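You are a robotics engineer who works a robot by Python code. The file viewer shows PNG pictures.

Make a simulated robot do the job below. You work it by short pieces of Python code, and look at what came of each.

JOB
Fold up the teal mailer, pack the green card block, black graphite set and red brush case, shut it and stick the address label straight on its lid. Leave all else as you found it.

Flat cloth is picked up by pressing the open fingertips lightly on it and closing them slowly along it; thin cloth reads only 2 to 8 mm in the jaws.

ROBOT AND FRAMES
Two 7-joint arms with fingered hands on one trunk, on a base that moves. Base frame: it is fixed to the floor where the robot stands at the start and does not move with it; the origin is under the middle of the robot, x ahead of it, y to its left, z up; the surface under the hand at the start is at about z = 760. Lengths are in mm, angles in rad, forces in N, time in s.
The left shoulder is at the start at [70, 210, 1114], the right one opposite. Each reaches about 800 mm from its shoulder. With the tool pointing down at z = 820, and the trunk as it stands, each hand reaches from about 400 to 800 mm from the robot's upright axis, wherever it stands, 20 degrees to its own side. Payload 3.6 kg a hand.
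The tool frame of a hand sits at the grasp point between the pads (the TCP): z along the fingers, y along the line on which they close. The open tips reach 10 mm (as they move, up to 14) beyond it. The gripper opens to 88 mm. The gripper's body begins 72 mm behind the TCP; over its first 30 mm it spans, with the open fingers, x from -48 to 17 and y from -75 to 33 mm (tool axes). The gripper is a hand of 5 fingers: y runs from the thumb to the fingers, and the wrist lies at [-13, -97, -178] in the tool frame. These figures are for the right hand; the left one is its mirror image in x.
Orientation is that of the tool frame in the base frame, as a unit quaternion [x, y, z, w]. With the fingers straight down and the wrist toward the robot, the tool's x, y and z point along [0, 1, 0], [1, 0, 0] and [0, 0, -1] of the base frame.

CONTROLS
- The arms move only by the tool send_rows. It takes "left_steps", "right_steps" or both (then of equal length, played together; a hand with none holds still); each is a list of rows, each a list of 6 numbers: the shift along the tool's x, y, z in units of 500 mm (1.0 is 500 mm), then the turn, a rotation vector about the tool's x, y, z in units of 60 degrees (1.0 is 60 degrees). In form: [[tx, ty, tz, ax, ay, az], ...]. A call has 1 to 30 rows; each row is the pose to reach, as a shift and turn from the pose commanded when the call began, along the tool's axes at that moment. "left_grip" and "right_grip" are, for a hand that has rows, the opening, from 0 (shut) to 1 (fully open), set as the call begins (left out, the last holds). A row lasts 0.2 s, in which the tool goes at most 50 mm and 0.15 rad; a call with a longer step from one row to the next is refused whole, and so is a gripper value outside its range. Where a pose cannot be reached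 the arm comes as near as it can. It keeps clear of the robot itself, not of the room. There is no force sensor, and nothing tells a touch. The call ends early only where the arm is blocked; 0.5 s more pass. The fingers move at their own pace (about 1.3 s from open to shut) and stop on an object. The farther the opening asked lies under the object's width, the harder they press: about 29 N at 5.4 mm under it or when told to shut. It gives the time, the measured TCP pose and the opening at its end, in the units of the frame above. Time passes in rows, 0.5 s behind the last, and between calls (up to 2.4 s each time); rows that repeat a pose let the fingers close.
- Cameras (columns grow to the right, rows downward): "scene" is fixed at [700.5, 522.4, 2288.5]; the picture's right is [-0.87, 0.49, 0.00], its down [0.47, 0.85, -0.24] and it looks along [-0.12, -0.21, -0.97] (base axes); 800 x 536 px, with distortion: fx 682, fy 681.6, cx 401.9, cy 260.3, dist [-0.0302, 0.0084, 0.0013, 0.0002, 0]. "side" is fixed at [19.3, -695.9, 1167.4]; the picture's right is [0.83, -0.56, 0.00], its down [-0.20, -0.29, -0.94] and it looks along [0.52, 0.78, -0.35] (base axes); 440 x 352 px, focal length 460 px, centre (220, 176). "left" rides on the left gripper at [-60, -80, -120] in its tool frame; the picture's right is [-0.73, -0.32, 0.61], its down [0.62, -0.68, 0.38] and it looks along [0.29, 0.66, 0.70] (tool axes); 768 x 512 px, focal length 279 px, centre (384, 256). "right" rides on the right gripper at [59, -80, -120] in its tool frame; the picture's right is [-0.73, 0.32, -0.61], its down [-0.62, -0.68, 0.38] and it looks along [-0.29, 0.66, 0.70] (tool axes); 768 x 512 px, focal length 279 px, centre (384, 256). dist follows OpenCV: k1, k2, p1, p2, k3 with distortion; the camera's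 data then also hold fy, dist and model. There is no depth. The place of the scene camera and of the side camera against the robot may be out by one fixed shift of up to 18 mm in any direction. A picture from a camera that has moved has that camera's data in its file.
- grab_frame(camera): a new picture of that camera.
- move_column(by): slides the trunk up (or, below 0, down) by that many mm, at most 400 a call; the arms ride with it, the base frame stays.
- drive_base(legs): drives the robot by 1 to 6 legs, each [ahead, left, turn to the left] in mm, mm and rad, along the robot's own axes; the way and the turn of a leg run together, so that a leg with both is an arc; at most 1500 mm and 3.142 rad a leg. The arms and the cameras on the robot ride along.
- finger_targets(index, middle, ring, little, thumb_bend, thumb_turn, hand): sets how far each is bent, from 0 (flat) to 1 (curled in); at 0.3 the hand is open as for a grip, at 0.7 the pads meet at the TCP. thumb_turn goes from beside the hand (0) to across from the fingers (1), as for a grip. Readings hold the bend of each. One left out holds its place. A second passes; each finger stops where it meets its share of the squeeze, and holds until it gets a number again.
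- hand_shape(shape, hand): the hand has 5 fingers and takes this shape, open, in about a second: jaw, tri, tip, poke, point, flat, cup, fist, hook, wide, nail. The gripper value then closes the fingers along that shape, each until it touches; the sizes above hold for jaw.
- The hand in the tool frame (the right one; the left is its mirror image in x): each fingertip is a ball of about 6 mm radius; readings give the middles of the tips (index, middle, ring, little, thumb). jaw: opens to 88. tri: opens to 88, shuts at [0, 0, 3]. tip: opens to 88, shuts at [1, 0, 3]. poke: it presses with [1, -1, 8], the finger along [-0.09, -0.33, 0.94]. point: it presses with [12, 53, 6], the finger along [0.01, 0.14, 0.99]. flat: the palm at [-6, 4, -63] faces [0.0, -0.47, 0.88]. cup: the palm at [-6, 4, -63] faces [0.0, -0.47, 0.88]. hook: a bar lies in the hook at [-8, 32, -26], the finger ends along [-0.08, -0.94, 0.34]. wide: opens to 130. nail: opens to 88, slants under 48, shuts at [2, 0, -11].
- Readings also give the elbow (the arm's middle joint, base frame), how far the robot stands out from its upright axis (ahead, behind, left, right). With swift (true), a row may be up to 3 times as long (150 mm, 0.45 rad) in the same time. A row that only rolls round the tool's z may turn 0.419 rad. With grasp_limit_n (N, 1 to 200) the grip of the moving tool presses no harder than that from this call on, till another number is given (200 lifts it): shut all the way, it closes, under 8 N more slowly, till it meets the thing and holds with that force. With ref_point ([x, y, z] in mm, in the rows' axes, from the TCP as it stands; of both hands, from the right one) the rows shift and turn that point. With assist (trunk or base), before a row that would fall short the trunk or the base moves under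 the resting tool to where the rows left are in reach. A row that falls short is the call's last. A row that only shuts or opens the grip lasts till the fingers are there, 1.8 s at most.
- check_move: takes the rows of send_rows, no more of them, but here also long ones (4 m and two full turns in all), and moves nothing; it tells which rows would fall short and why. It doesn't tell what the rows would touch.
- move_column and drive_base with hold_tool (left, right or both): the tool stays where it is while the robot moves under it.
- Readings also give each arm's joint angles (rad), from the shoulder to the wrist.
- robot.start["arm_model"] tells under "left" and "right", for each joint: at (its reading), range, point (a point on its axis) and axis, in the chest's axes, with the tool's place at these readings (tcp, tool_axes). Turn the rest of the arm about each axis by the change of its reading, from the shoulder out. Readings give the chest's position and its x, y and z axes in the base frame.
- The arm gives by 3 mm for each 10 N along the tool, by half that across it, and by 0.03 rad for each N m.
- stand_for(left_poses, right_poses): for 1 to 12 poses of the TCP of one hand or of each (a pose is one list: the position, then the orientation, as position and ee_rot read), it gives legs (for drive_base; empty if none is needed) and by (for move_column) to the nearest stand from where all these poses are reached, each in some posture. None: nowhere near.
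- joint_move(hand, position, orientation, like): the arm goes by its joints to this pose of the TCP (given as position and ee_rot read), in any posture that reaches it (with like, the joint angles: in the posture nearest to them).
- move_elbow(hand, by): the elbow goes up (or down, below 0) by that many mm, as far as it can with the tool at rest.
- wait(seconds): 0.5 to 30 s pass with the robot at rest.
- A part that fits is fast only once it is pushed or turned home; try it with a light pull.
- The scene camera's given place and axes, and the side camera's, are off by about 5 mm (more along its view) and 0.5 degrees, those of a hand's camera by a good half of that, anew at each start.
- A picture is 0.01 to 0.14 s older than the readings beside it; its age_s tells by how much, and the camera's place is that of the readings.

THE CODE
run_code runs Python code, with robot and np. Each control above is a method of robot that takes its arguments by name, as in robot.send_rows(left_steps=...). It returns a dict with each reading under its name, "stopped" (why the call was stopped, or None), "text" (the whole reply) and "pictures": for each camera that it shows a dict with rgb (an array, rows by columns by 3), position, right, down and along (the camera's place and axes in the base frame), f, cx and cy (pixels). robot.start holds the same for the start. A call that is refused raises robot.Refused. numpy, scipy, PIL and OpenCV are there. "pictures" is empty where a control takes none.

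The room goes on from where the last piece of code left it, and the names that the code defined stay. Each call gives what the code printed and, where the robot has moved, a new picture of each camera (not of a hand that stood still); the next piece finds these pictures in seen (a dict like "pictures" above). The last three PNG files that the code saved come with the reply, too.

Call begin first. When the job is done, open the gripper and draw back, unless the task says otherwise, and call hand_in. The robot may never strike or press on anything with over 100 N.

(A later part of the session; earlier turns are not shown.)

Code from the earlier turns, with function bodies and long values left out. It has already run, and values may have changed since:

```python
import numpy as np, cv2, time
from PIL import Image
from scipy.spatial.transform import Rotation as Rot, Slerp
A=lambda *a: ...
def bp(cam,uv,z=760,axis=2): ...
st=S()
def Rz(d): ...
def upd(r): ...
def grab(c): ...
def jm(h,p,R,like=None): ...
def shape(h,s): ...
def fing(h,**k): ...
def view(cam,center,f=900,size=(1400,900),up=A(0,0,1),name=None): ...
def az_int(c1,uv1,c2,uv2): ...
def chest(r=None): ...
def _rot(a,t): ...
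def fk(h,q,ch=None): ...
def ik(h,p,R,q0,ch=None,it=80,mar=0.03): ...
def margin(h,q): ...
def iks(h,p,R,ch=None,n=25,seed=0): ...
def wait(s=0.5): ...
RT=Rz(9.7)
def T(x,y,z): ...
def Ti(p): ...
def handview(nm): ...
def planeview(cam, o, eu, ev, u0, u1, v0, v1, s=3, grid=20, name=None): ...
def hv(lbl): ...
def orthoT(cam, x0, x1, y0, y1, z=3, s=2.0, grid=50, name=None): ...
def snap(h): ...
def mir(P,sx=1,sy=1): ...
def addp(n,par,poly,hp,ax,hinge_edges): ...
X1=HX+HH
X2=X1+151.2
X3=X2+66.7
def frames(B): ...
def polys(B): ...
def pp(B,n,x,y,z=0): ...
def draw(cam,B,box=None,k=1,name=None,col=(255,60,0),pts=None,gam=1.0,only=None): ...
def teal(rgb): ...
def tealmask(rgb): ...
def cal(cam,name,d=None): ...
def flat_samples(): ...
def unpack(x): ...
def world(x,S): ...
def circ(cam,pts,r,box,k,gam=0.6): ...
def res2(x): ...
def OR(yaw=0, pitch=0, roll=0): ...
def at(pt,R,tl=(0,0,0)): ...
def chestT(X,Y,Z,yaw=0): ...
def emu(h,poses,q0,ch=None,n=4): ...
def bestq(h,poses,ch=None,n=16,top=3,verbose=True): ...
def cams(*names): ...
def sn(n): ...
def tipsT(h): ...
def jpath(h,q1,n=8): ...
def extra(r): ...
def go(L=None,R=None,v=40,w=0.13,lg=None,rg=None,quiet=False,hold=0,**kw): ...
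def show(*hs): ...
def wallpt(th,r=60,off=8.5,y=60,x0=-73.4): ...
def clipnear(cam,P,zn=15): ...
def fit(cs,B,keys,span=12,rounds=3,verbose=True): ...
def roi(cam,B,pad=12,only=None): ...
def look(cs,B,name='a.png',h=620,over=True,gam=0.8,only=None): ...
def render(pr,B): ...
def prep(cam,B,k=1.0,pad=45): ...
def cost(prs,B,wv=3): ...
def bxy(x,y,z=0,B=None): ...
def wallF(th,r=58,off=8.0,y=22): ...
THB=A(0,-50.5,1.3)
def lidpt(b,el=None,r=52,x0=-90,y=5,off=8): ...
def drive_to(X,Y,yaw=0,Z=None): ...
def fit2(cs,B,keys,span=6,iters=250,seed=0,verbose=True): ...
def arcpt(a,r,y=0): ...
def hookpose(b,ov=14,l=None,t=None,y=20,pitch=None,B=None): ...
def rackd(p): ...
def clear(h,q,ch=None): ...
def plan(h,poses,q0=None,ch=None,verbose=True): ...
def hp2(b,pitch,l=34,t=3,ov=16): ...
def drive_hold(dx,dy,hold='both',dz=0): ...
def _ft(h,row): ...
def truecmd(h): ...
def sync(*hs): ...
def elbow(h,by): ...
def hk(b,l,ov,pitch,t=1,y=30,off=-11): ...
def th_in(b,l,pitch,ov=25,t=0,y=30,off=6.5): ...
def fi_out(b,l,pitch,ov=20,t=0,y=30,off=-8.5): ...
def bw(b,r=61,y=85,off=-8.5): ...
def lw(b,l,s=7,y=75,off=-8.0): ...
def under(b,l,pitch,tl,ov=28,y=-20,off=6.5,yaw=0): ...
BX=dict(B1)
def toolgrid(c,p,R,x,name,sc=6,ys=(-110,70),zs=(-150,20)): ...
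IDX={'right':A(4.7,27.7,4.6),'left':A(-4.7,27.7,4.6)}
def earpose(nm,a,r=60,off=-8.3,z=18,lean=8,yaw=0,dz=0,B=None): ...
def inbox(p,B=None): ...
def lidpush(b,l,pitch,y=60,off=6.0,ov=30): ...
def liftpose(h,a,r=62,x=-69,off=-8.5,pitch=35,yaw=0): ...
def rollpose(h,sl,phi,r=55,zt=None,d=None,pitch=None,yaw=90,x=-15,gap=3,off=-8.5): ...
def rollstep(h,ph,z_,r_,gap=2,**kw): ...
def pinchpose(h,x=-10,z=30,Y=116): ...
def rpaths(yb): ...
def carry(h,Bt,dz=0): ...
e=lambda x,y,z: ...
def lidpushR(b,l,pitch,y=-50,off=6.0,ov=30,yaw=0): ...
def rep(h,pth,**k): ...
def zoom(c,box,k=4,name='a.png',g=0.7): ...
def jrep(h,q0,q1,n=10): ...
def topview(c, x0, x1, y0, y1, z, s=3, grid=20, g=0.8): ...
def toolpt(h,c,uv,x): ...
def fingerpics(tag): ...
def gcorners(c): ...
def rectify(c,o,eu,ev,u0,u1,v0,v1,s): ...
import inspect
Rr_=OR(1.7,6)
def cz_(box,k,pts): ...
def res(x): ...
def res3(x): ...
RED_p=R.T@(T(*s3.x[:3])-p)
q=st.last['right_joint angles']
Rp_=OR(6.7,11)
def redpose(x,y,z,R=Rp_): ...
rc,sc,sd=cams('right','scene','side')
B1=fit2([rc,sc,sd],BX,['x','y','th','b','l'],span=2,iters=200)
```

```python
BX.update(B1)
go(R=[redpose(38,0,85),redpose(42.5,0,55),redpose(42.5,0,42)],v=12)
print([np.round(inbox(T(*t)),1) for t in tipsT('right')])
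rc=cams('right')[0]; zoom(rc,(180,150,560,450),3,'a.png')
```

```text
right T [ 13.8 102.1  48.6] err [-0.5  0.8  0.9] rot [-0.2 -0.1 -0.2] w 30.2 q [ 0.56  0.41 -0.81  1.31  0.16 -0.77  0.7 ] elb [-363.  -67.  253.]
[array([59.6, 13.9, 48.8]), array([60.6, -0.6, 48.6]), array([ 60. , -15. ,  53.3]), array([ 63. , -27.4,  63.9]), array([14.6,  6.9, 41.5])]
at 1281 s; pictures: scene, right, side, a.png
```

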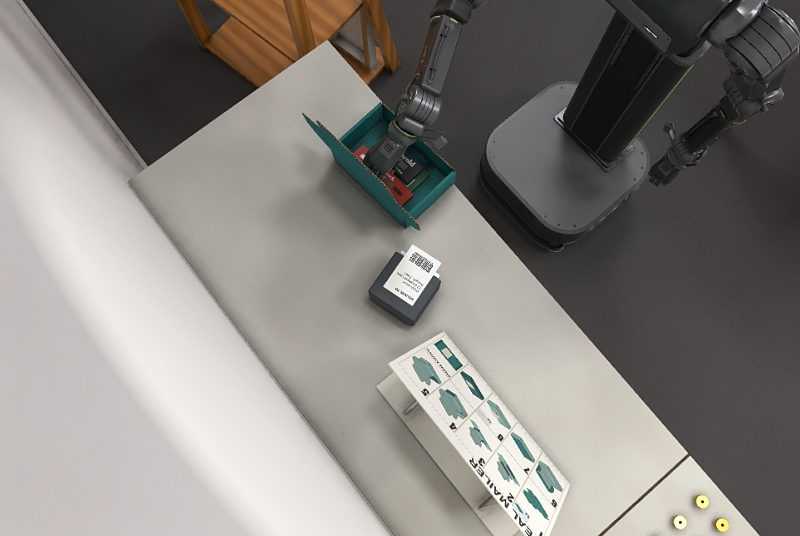

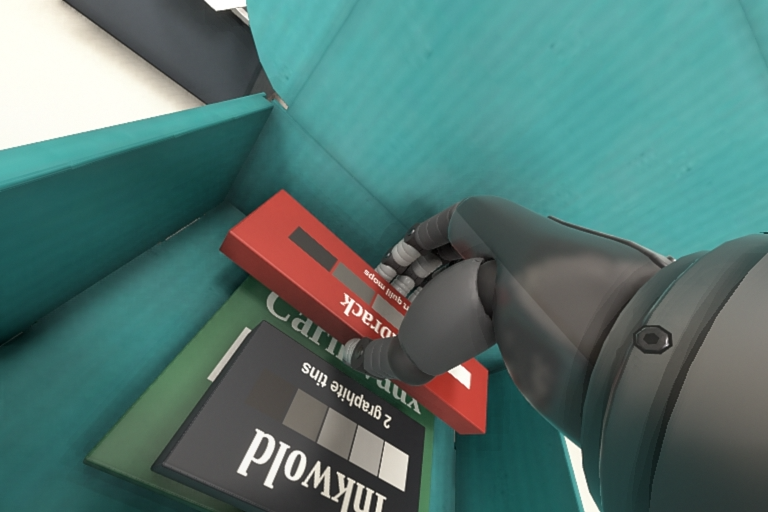

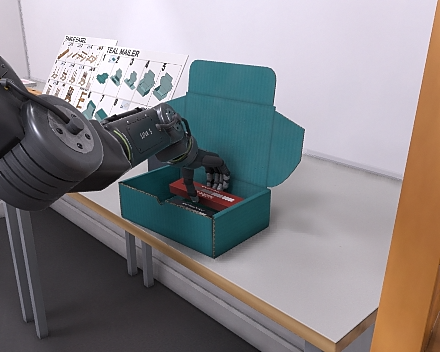

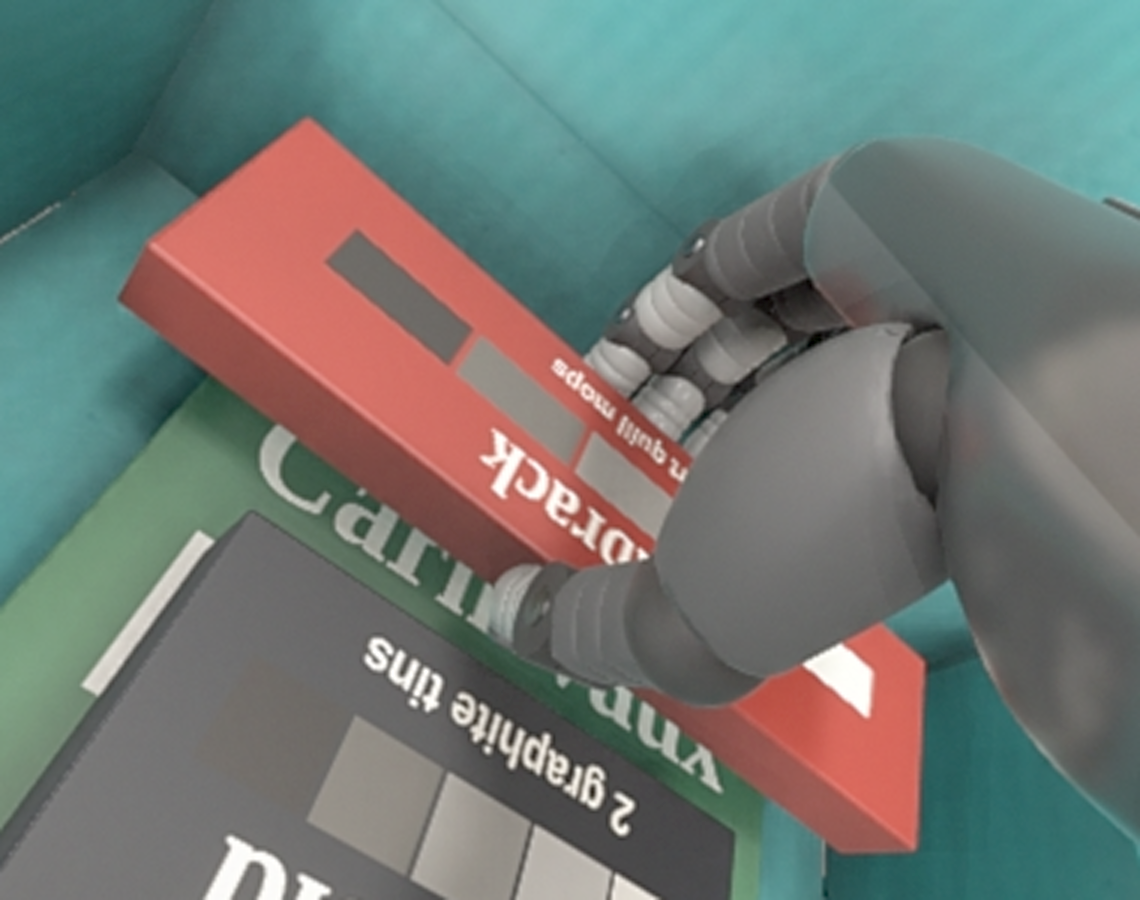

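```python
go(R=[redpose(45,0,36),redpose(45,0,28),redpose(44.5,0,24.5)],v=6)
print([np.round(inbox(T(*t)),1) for t in tipsT('right')])
rc=cams('right')[0]; zoom(rc,(180,150,560,450),3,'a.png')
```

```text
right T [ 15.7 101.6  31.8] err [-0.5  0.1  1.6] rot [-0.3 -0.1 -0. ] w 30.1 q [ 0.55  0.39 -0.81  1.24  0.14 -0.72  0.7 ] elb [-362.  -61.  250.]
[array([61.5, 13.2, 32. ]), array([62.5, -1.3, 31.9]), array([ 61.9, -15.7,  36.5]), array([ 63.7, -27.9,  46.6]), array([16.5,  6.1, 24.7])]
at 1282 s; pictures: scene, right, side, a.png
```

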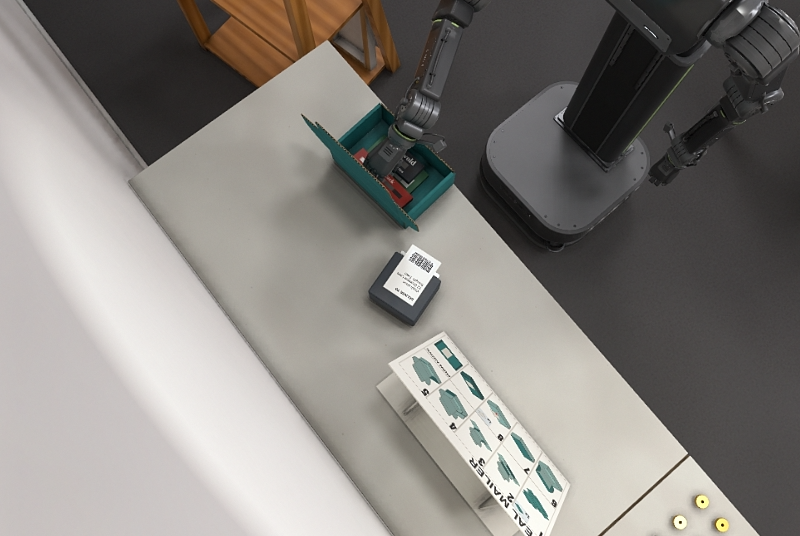

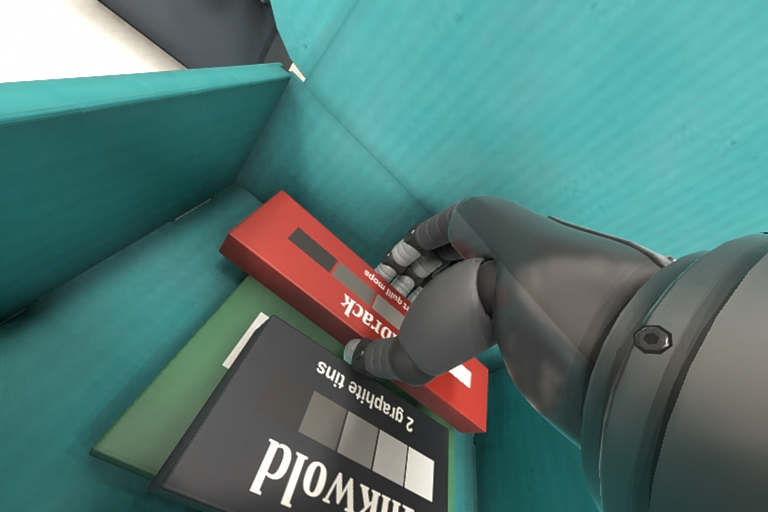

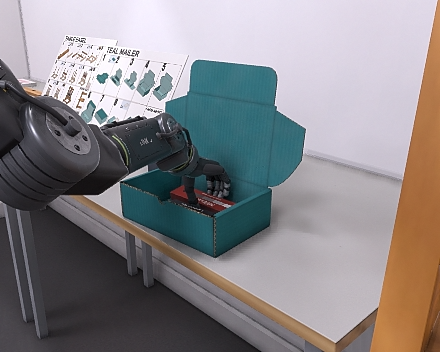

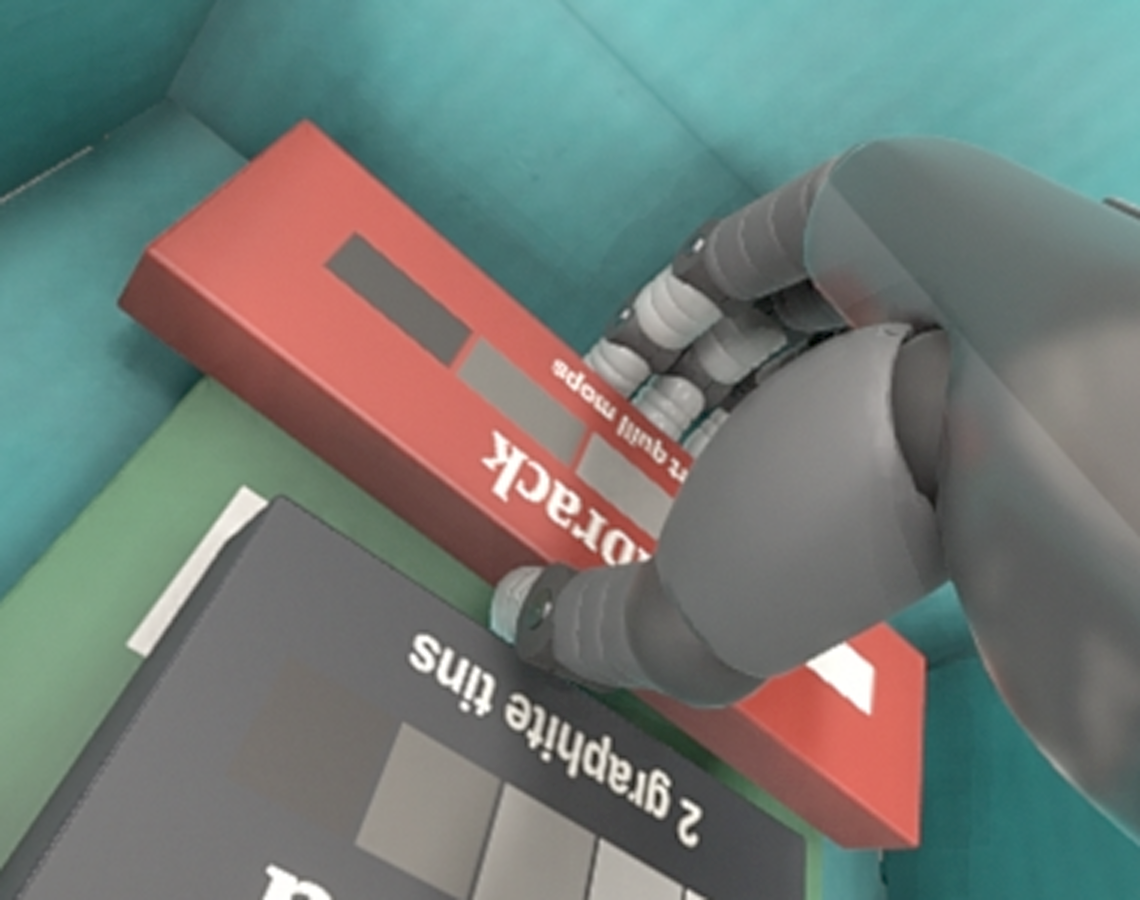

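```python
go(R=redpose(43,0,23),v=6,quiet=True)
go(rg=0.5); wait(0.6); print([np.round(inbox(T(*t)),1) for t in tipsT('right')])
go(R=[redpose(42,0,40),redpose(35,0,65),redpose(10,0,120)],v=10)
rc,sc,sd=cams('right','scene','side')
B1=fit2([rc,sc,sd],BX,['x','y','th','b','l'],span=3,iters=200)
look([rc],B1,'a.png')
```

```text
right T [ 12.3 100.9  30.9] err [-2.5 -0.5  2.2] rot [-0.3  0.1 -0.3] w 45.3 q [ 0.55  0.39 -0.81  1.25  0.14 -0.72  0.7 ] elb [-363.  -62.  250.]
[array([66. , 12.5, 32.4]), array([65.1, -2. , 34.3]), array([ 65.8, -15.1,  36.8]), array([ 64.5, -28. ,  47.2]), array([ 7.4,  5.7, 21.7])]
right T [-19.2  97.1 125.4] err [-1.1 -1.4 -0.3] rot [-0.2  0.1 -0.1] w 46.1 q [ 0.53  0.56 -0.77  1.69  0.23 -1.04  0.73] elb [-374. -113.  263.]
{'x': -18.4, 'y': 91.2, 'th': 5.3, 'b': 84.1, 'l': -0.4} 4324
at 1288 s; pictures: scene, right, side, a.png
```

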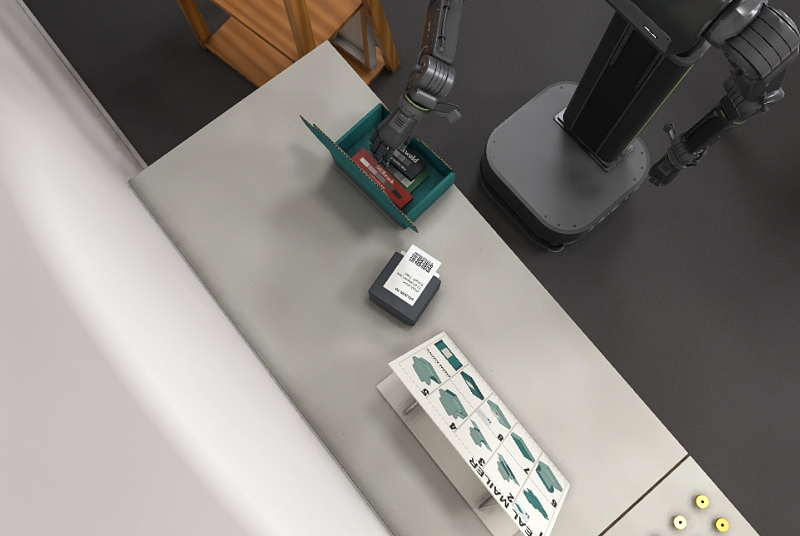

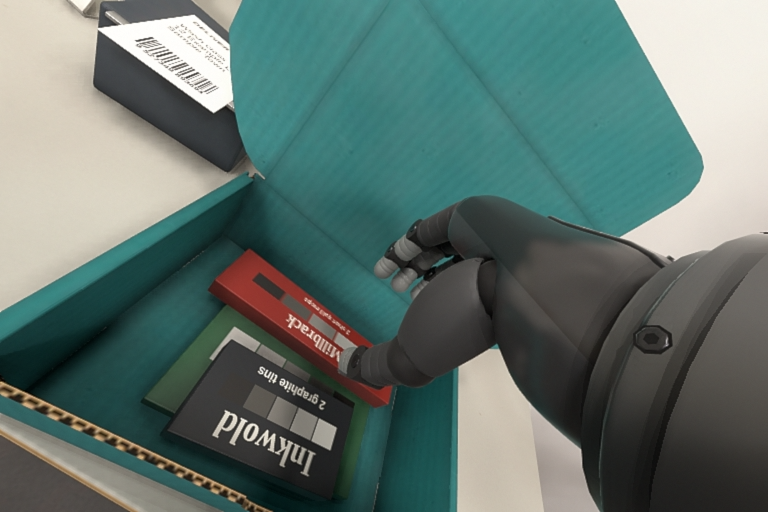

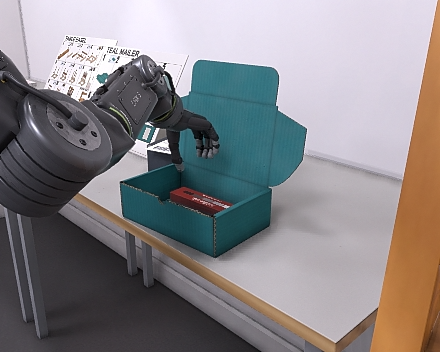

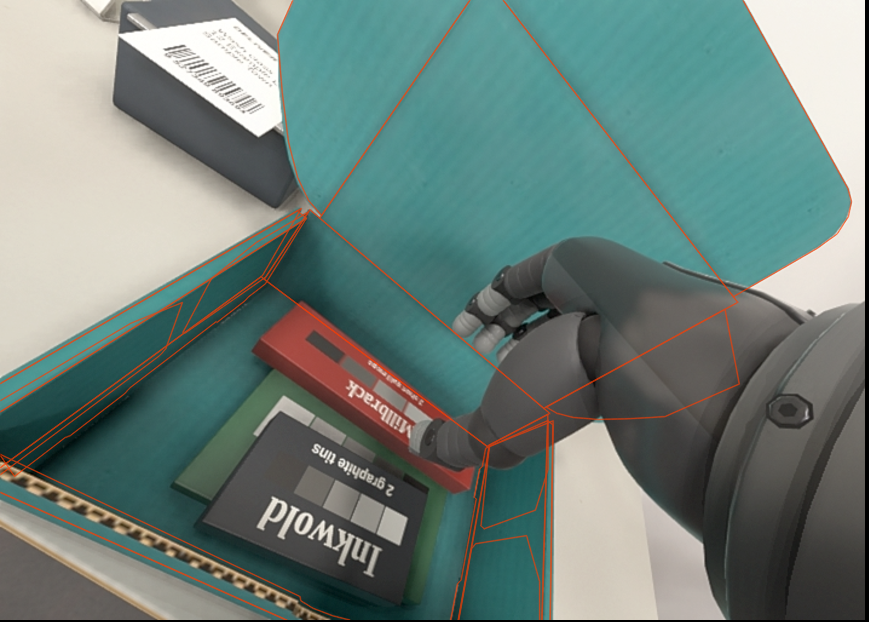

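```python
BX.update(B1)
for n,uv,z in [('blk BL',(228,339),33),('blk FL',(167,430),33),('blk FR',(334,498),33),('blk BR',(355,406),33),('red BL',(248,249),32),('red FL',(209,286),32),('grn FL',(144,399),14)]:
    print(n,np.round(inbox(bp(rc,uv,T(0,0,z)[2])),1))
zoom(rc,(120,230,420,512),3,'a.png')
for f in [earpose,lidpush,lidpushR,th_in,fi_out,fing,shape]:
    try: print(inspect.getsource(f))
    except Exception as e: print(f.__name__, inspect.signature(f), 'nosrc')
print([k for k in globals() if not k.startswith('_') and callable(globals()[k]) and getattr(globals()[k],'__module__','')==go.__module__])
```

```text
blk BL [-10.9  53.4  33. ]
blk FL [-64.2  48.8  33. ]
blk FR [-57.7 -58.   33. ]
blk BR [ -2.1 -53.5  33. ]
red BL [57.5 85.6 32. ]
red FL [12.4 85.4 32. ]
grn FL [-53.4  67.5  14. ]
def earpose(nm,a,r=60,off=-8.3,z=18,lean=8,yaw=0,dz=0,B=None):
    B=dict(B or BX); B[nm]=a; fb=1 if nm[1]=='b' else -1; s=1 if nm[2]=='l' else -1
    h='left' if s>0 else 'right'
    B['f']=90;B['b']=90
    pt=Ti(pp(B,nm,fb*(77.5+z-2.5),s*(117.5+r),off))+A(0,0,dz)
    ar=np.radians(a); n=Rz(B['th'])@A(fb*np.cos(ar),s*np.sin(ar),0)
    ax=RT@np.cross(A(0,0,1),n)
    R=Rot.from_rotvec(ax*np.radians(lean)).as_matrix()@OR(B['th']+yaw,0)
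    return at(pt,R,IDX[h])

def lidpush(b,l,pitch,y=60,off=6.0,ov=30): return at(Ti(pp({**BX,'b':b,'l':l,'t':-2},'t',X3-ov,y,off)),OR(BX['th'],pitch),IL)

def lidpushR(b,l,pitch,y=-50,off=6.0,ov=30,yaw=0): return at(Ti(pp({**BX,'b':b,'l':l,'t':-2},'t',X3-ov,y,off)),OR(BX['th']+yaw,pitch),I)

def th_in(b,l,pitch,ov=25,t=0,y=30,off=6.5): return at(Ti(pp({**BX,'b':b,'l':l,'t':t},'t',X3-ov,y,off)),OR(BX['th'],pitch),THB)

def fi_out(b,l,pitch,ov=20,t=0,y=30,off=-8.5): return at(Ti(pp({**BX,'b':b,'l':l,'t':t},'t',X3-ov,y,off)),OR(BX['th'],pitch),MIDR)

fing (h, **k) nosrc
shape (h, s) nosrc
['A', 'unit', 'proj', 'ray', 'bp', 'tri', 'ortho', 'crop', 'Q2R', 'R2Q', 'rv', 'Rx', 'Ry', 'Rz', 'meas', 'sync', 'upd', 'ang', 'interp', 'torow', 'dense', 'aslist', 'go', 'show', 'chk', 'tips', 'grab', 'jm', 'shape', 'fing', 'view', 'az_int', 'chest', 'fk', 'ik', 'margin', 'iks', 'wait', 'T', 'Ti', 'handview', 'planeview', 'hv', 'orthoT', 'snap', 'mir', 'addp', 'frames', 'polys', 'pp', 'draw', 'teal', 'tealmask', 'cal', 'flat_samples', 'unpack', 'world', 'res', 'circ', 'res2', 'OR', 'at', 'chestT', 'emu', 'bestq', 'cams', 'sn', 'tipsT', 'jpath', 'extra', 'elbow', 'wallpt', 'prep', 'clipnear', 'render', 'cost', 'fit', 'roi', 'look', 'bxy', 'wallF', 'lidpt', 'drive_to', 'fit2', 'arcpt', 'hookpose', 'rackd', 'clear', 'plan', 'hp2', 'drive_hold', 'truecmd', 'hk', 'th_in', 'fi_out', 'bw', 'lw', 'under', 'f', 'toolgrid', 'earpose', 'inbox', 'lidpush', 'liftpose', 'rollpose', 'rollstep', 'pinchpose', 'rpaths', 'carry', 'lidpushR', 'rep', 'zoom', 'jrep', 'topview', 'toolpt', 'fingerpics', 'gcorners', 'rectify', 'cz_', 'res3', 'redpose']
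at 1288 s; pictures: a.png
```

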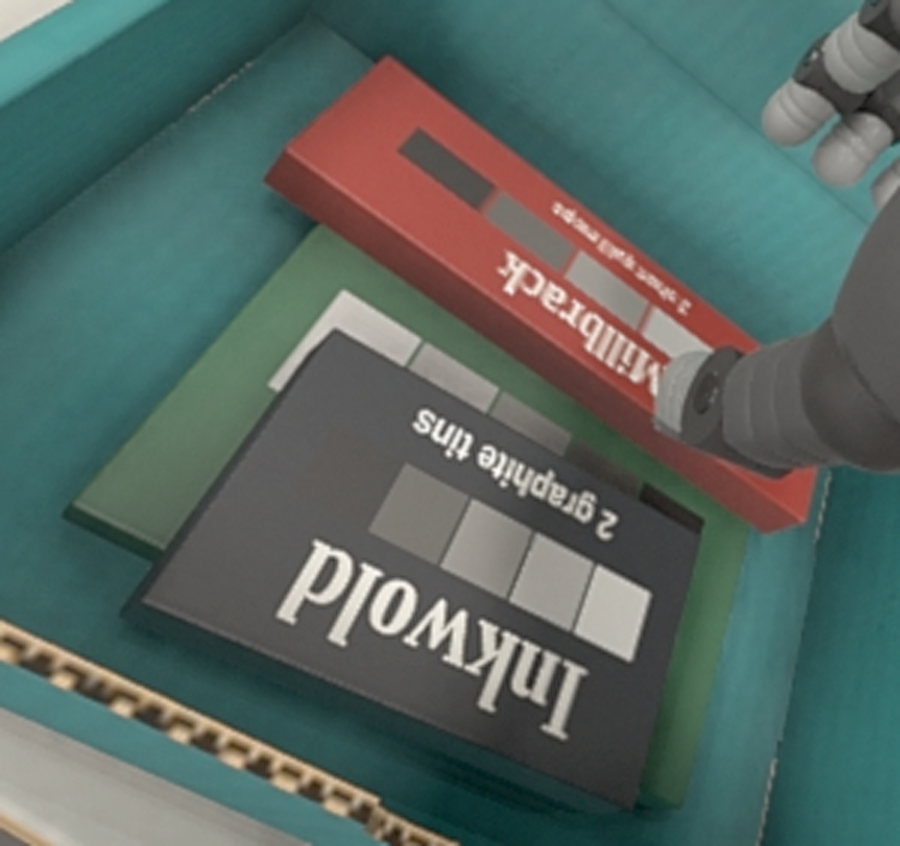

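```python
Rd_=OR(BX['th'],8)
go(R=(T(*bxy(-25,0,125)),Rd_),quiet=True,grasp_limit_n=200)
fing('right',index=.5,middle=.5,ring=.5,little=.5,thumb_bend=.5,thumb_turn=1); wait(1.5)
print(st.last['right_fingertips'], IDX, THB)
```

```text
[[5.0, 29.4, 4.3], [-9.2, 27.8, 2.7], [-22.6, 29.3, 0.0], [-35.5, 29.7, -10.5], [0.1, -28.5, 3.1]] {'right': array([ 4.7, 27.7,  4.6]), 'left': array([-4.7, 27.7,  4.6])} [  0.  -50.5   1.3]
at 1291 s; pictures: scene, right, side
```

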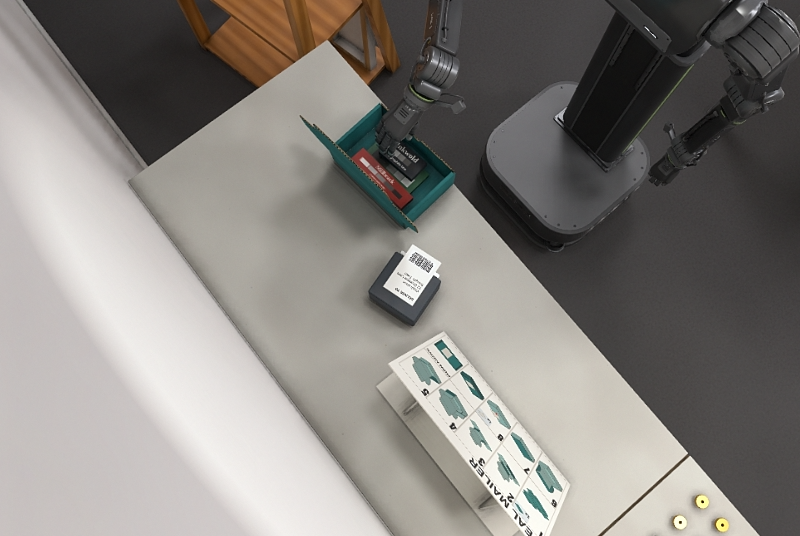

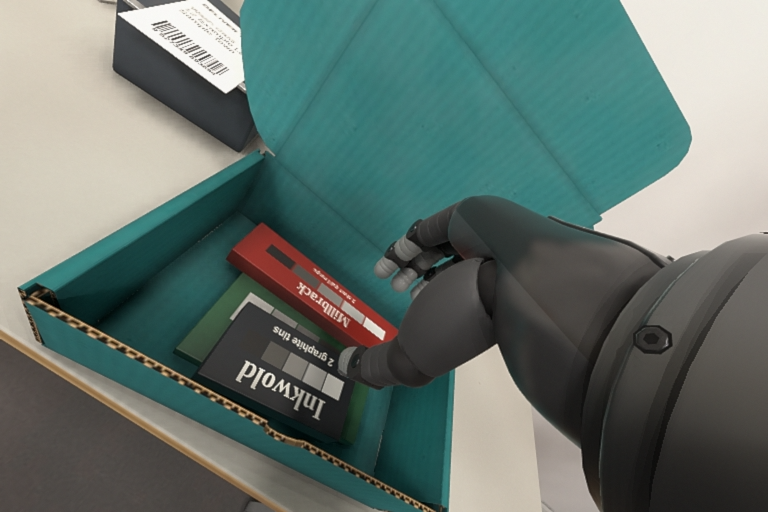

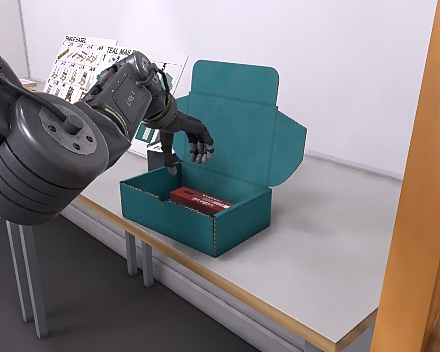

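```python
Rd_=OR(BX['th'],-6)
go(rg=0.1,quiet=True); wait(.5); print(st.last['right_fingertips'])
o=rep('right',[(T(*bxy(-22,4,90)),Rd_),(T(*bxy(-24,4,45)),Rd_)])
go(R=[(T(*bxy(-20,4,95)),OR(BX['th'],0)),(T(*bxy(-22,4,60)),Rd_),(T(*bxy(-24,4,45)),Rd_)],v=12)
print([np.round(inbox(T(*t)),1) for t in tipsT('right')])
go(R=[(T(*bxy(-24,4,41)),Rd_)],v=3)
print([np.round(inbox(T(*t)),1) for t in tipsT('right')])
```

```text
[[5.3, 9.5, 3.5], [-8.9, 10.3, 3.5], [-23.0, 10.8, -0.6], [-36.5, 12.4, -10.5], [-0.1, -11.1, 1.9]]
right err 0.0/0.0 margins [1.73 0.87 1.73 0.97 2.41 0.19 2.37] rack 232 end q [ 0.57  0.47 -0.83  1.43  0.41 -1.1   0.63] elb [-363.  -86.  260.]
  rack [231, 243]
  q5 [0.5, 0.4] q6 [-1.2, -1.1]
right T [-42.7  93.6  45.6] err [-0.1  0.7  0.6] rot [0.1 0.  0.2] w 8.4 q [ 0.56  0.47 -0.81  1.44  0.41 -1.1   0.62] elb [-366.  -88.  257.]
[array([-15. ,  10.1,  41.1]), array([-14.1,  -4.1,  41. ]), array([-13.2, -18.3,  45. ]), array([-10.5, -31.8,  54.6]), array([-35.3,   4.6,  44.9])]
right T [-42.7  93.   43.9] err [-0.1  0.1  2.9] rot [ 0.3 -0.3  0.3] w 8.5 q [ 0.56  0.47 -0.81  1.43  0.4  -1.09  0.62] elb [-365.  -84.  256.]
[array([-15.2,   9.6,  40.2]), array([-14.1,  -4.7,  39.4]), array([-13.2, -18.8,  43.3]), array([-10.5, -32.4,  52.9]), array([-35.3,   4. ,  43.1])]
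at 1296 s; pictures: scene, right, side
```

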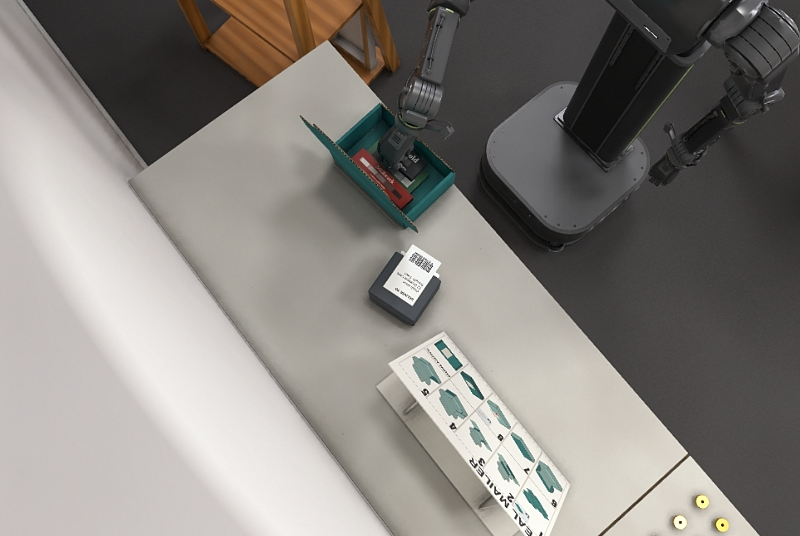

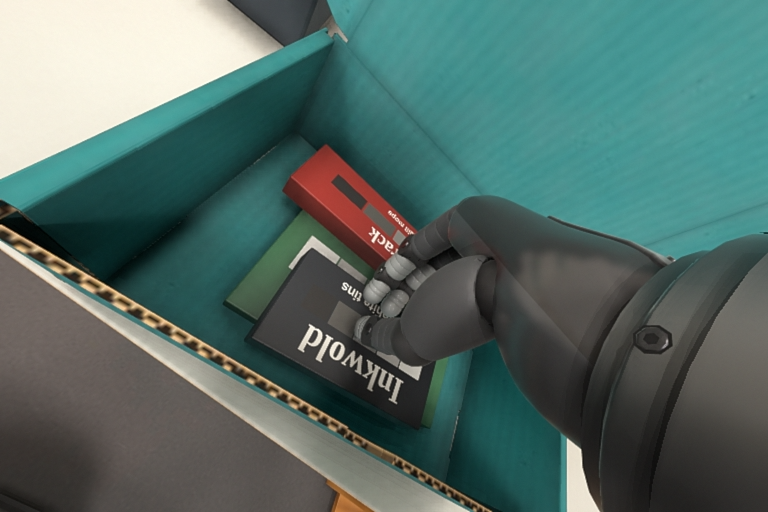

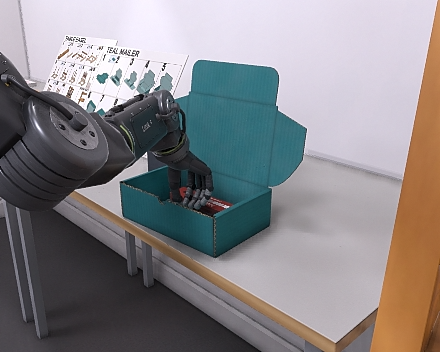

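```python
Rd2=OR(BX['th']-3,-6)
go(R=[(T(*bxy(-24,4,42)),Rd_),(T(*bxy(-9,5,42)),Rd2)],v=4)
go(R=[(T(*bxy(-9,5,60)),Rd2),(T(*bxy(-20,4,125)),OR(5,8))],v=12)
rc,sc,sd=cams('right','scene','side')
B1=fit2([rc,sc,sd],BX,['x','y','th','b','l'],span=3,iters=200); BX.update(B1)
Image.fromarray(topview(rc,-110,80,-40,220,33,4)).save('a.png')
```

```text
right T [-26.8  94.6  42. ] err [ 0.9 -0.7  0. ] rot [0.2 0.2 0.2] w 9.3 q [ 0.59  0.42 -0.8   1.35  0.38 -1.1   0.64] elb [-357.  -69.  258.]
right T [-40.2  95.  126. ] err [-1.5  1.7  1. ] rot [ 0.  -0.1  0. ] w 9.1 q [ 0.51  0.58 -0.76  1.76  0.25 -1.13  0.75] elb [-384. -115.  259.]
{'x': -19.0, 'y': 90.4, 'th': 5.1, 'b': 86.0, 'l': -3.1} 4047
at 1299 s; pictures: scene, right, side, a.png
```

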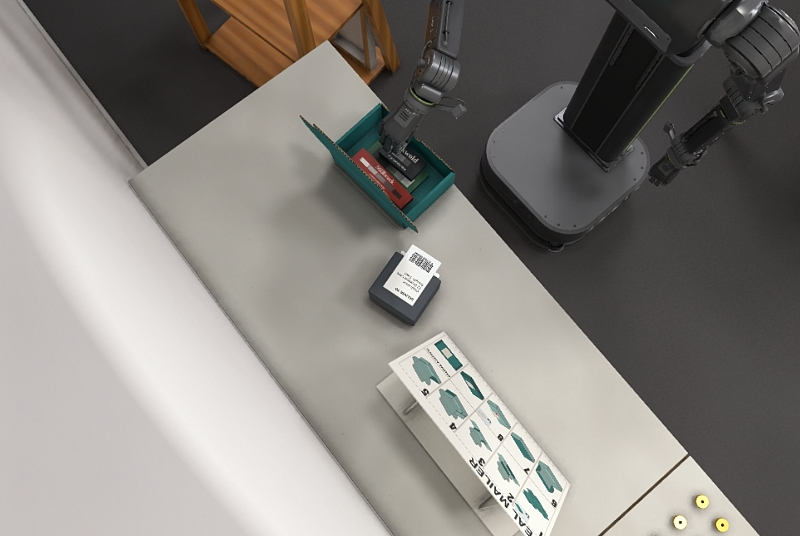

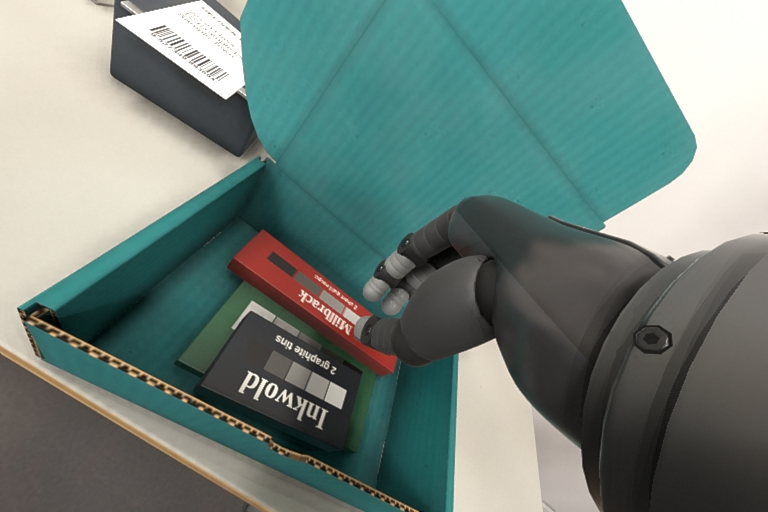

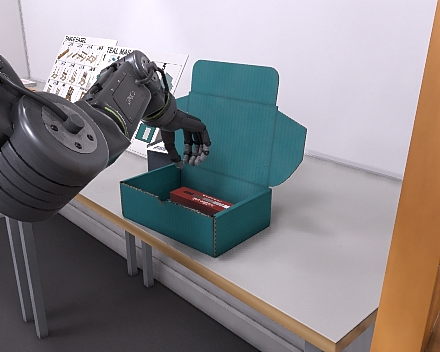

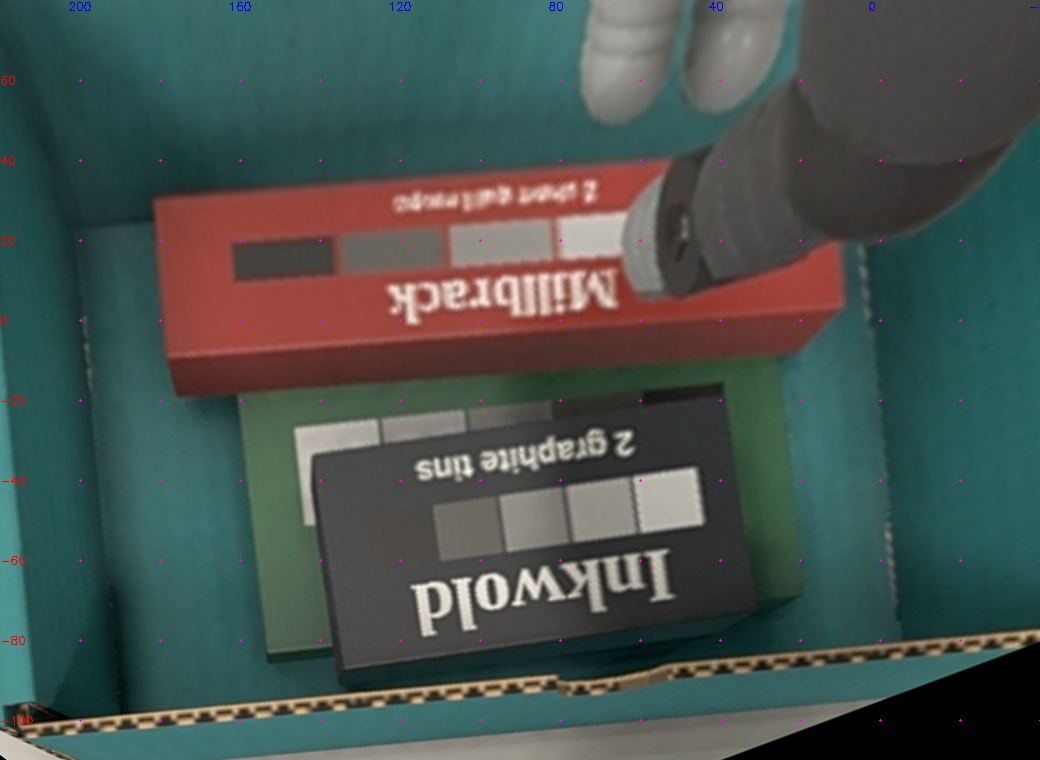

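```python
go(R=[(T(*bxy(-20,4,95)),OR(BX['th'],0)),(T(*bxy(-24,4,60)),Rd_),(T(*bxy(-28,4,45)),Rd_)],v=12,quiet=True)
go(R=[(T(*bxy(-28,4,38.5)),Rd_)],v=3)
print([np.round(inbox(T(*t)),1) for t in tipsT('right')], st.last['right_fingertips'])
go(R=[(T(*bxy(-13,5,38.5)),Rd2)],v=4)
print([np.round(inbox(T(*t)),1) for t in tipsT('right')])
go(R=[(T(*bxy(-13,5,60)),Rd2),(T(*bxy(-20,4,125)),OR(5,8))],v=12)
rc,sc,sd=cams('right','scene','side')
Image.fromarray(topview(rc,-110,80,-40,220,33,4)).save('a.png')
```

```text
right T [-45.8  91.3  43.5] err [ 1.5 -0.6  5. ] rot [ 0.3 -0.5 -0.4] w 9.4 q [ 0.56  0.48 -0.82  1.45  0.4  -1.09  0.64] elb [-366.  -90.  255.]
[array([-19. ,   8.5,  39.8]), array([-17.2,  -6.5,  39.9]), array([-15.9, -19.8,  43. ]), array([-13.4, -33.4,  52.6]), array([-37.6,   3.7,  41.4])] [[5.3, 7.9, 3.0], [-9.7, 9.7, 2.6], [-23.0, 10.8, -0.6], [-36.5, 12.4, -10.5], [0.4, -10.8, 3.1]]
right T [-32.2  93.8  41.5] err [ 0.2 -0.5  3. ] rot [ 0.1 -0.1  0.2] w 9.4 q [ 0.59  0.44 -0.82  1.38  0.38 -1.1   0.66] elb [-357.  -75.  259.]
[array([ 4.9,  9.8, 34.3]), array([-5.8, -5.6, 38.3]), array([ -3.1, -19. ,  41. ]), array([ -1.1, -32.6,  50.6]), array([-23.9,   5.4,  39.5])]
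right T [-39.   92.5 125.6] err [ 0.3 -0.2  0.6] rot [-0.1  0.2 -0.1] w 9.3 q [ 0.52  0.58 -0.78  1.75  0.26 -1.12  0.76] elb [-383. -115.  263.]
at 1306 s; pictures: scene, side, a.png
```

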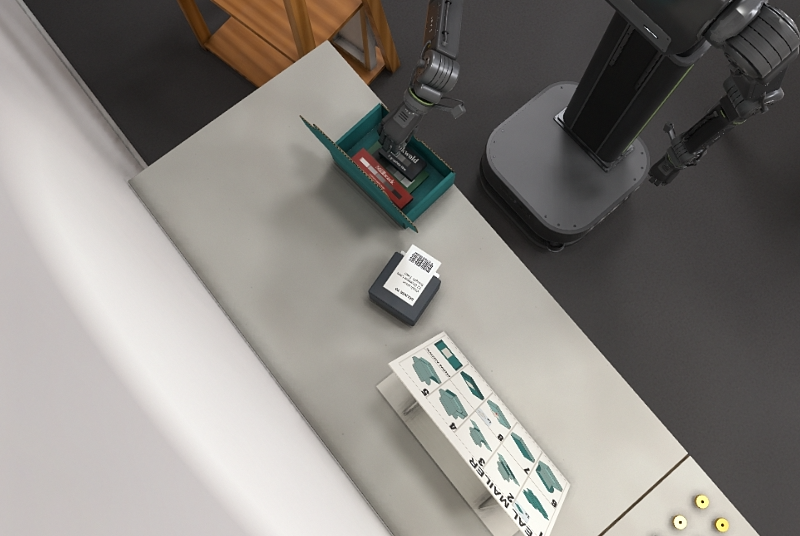

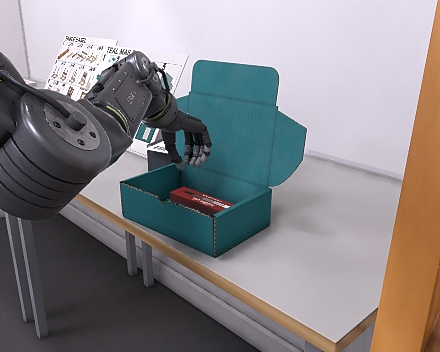

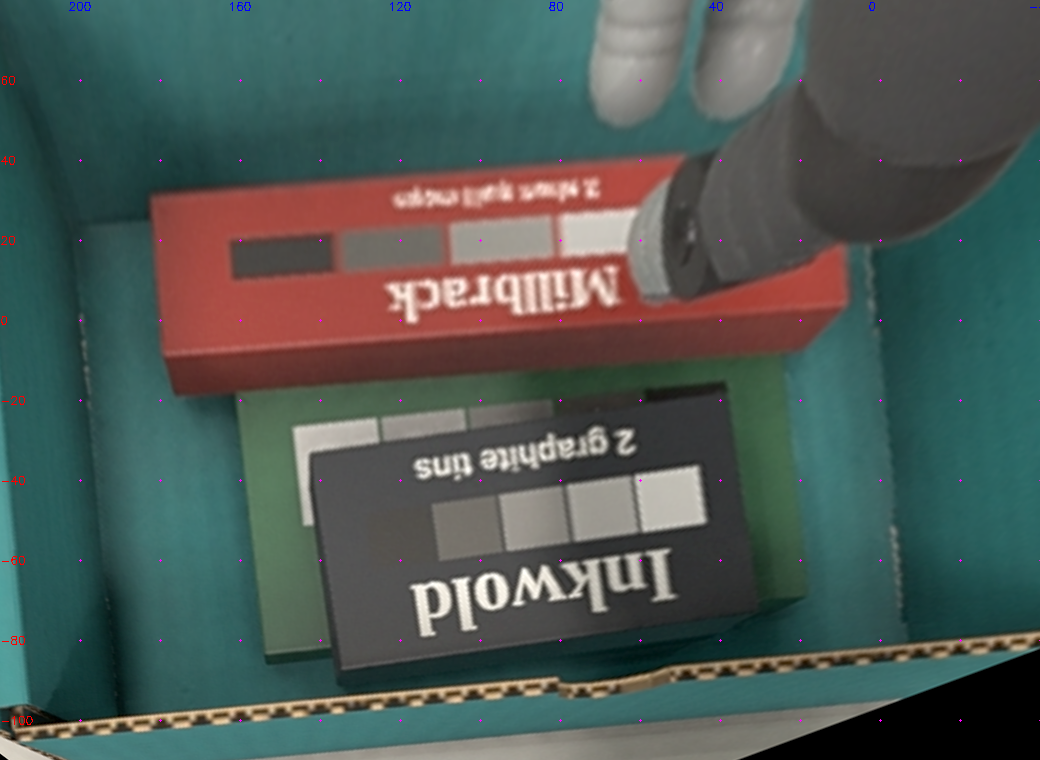

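```python
print(st.last['trunk travel left (down, up)'], Ti(st.last['chest position']))
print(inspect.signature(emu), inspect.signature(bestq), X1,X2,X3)
def lidtop(h,d=38,y=50,pitch=5,B=None,t=None):
    B=dict(B or BX)
    if t is not None: B['t']=t
    return at(Ti(pp(B,'t',X2+d,y,-1.3)),OR(B['th'],pitch),(0,0,2))
def dustpose(s,a,r=52,x=245,off=-8.3,lean=8,yaw=0,pitch=0,B=None):
    B=dict(B or BX); nm='dl' if s>0 else 'dr'; B[nm]=a; h='left' if s>0 else 'right'
    pt=Ti(pp(B,nm,x,s*(110+r),off)); ar=np.radians(a); n=Rz(B['th'])@A(np.cos(ar),s*np.sin(ar),0)
    ax=RT@np.cross(A(0,0,1),n)
    R=Rot.from_rotvec(ax*np.radians(lean)).as_matrix()@OR(B['th']+yaw,pitch)
    return at(pt,R,IDX[h])
Bv={**BX,'b':89,'l':-1,'t':-1}
for a in (0,45,90,130):
    p,R=dustpose(-1,a,B=Bv); print(a,np.round(inbox(p+R@IDX['right'])),'z',np.round(RT.T@R[:,2],2))
for Z in (620,680,740):
  for X in (-560,-500):
    ch=chestT(X,130,Z); q0=[.3,.4,-.8,1.6,0,-1.0,.8]
    out=[]
    for h,P in [('left',lidtop('left',B=Bv)),('right',dustpose(-1,0,B=Bv)),('right',dustpose(-1,130,B=Bv)),('right',lidtop('right',y=-50,B=Bv)),('left',dustpose(1,0,B=Bv)),('left',dustpose(1,130,B=Bv))]:
        q=ik(h,*P,q0,ch)[0]; e=np.linalg.norm(fk(h,q,ch)[0]-P[0]); out.append('%s e%.0f q4 %.1f q6 %.2f %s'%(h[0],e,q[3],q[5],round(clear(h,q,ch)) if h=='right' else ''))
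    print(Z,X,out)
```

```text
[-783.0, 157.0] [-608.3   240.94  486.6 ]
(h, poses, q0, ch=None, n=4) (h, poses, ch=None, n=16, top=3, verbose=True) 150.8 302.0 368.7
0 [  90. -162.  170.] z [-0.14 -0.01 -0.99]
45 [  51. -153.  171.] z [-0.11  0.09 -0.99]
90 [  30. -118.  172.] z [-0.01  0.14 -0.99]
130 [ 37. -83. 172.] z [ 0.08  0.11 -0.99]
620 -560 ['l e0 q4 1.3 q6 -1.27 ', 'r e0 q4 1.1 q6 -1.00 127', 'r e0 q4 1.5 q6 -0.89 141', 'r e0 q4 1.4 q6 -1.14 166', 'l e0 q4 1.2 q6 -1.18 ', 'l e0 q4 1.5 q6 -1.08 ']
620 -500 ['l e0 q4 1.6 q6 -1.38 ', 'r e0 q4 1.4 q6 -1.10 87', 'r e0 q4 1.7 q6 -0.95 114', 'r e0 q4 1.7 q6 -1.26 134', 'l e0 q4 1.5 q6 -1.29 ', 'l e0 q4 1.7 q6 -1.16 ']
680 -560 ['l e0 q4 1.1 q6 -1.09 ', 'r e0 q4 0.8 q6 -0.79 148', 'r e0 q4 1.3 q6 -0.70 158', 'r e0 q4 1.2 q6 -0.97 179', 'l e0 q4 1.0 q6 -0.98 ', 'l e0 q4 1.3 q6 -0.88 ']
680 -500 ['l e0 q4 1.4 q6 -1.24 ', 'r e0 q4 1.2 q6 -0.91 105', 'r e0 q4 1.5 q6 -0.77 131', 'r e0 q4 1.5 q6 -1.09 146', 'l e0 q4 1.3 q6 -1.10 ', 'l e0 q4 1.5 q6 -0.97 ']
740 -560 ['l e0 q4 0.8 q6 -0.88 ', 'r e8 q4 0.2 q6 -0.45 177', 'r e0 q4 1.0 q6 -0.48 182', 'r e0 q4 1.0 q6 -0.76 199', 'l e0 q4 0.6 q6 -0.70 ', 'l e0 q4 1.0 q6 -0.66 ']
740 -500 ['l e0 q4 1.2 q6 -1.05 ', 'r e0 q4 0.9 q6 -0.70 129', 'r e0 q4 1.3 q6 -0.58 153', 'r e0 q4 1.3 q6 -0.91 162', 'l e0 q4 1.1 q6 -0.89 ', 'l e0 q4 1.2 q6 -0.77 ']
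at 1306 s; pictures: none, as the robot has not moved
```

```python
r=upd(robot.move_column(by=148.0)); wait(); sync()
drive_to(-660,130,0)
PL=(T(-130,200,330),OR(5,15))
q=ik('left',*PL,[.3,.4,-.8,1.6,0,-1.0,.8])[0]; print(np.round(q,2))
jrep('left',st.last['left_joint angles'],q,8)
```

```text
[]
chest [-660.77  131.61  635.8 ] 0.9570149894333131
left T [-744.8  365.8 -131.9] err [ 1.7  0.4 -0.8] rot [ 0.1 -0.1 -0.1] w 62.9 q [-0.54  0.17 -0.28  0.73 -0.01 -0.19  0.29] elb [-727.  384.  363.]
right T [-90.7 -18.1 272.3] err [-0.1 -0.5 -0. ] rot [ 0. -0. -0.] w 9.3 q [ 0.52  0.59 -0.78  1.75  0.26 -1.11  0.77] elb [-433. -227.  414.]
[ 0.28  0.06 -0.55  1.92 -0.32 -1.38  0.6 ]
   [-747.  365. -130.] elb [-731.  383.  362.] cam [-738.  305.   13.] z [-0.6  0.  -0.8] rack 
   [-630.  336. -131.] elb [-702.  379.  349.] cam [-636.  278.   13.] z [-0.5  0.  -0.8] rack 
   [-517.  309. -110.] elb [-672.  374.  339.] cam [-539.  252.   33.] z [-0.4  0.  -0.9] rack 
   [-412.  284.  -69.] elb [-642.  370.  333.] cam [-451.  226.   71.] z [-0.3  0.  -0.9] rack 
   [-320.  261.   -9.] elb [-611.  366.  329.] cam [-374.  201.  124.] z [-0.2  0.  -1. ] rack 
   [-244.  241.   65.] elb [-579.  361.  329.] cam [-313.  179.  191.] z [-0.1  0.  -1. ] rack 
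   [-186.  223.  150.] elb [-548.  357.  332.] cam [-268.  159.  266.] z [ 0.  0. -1.] rack 
   [-148.  210.  240.] elb [-518.  352.  339.] cam [-241.  143.  345.] z [ 0.1  0.  -1. ] rack 
   [-130.  200.  330.] elb [-488.  348.  348.] cam [-233.  132.  425.] z [ 0.3  0.  -1. ] rack
at 1311 s; pictures: scene, right, left, side
```

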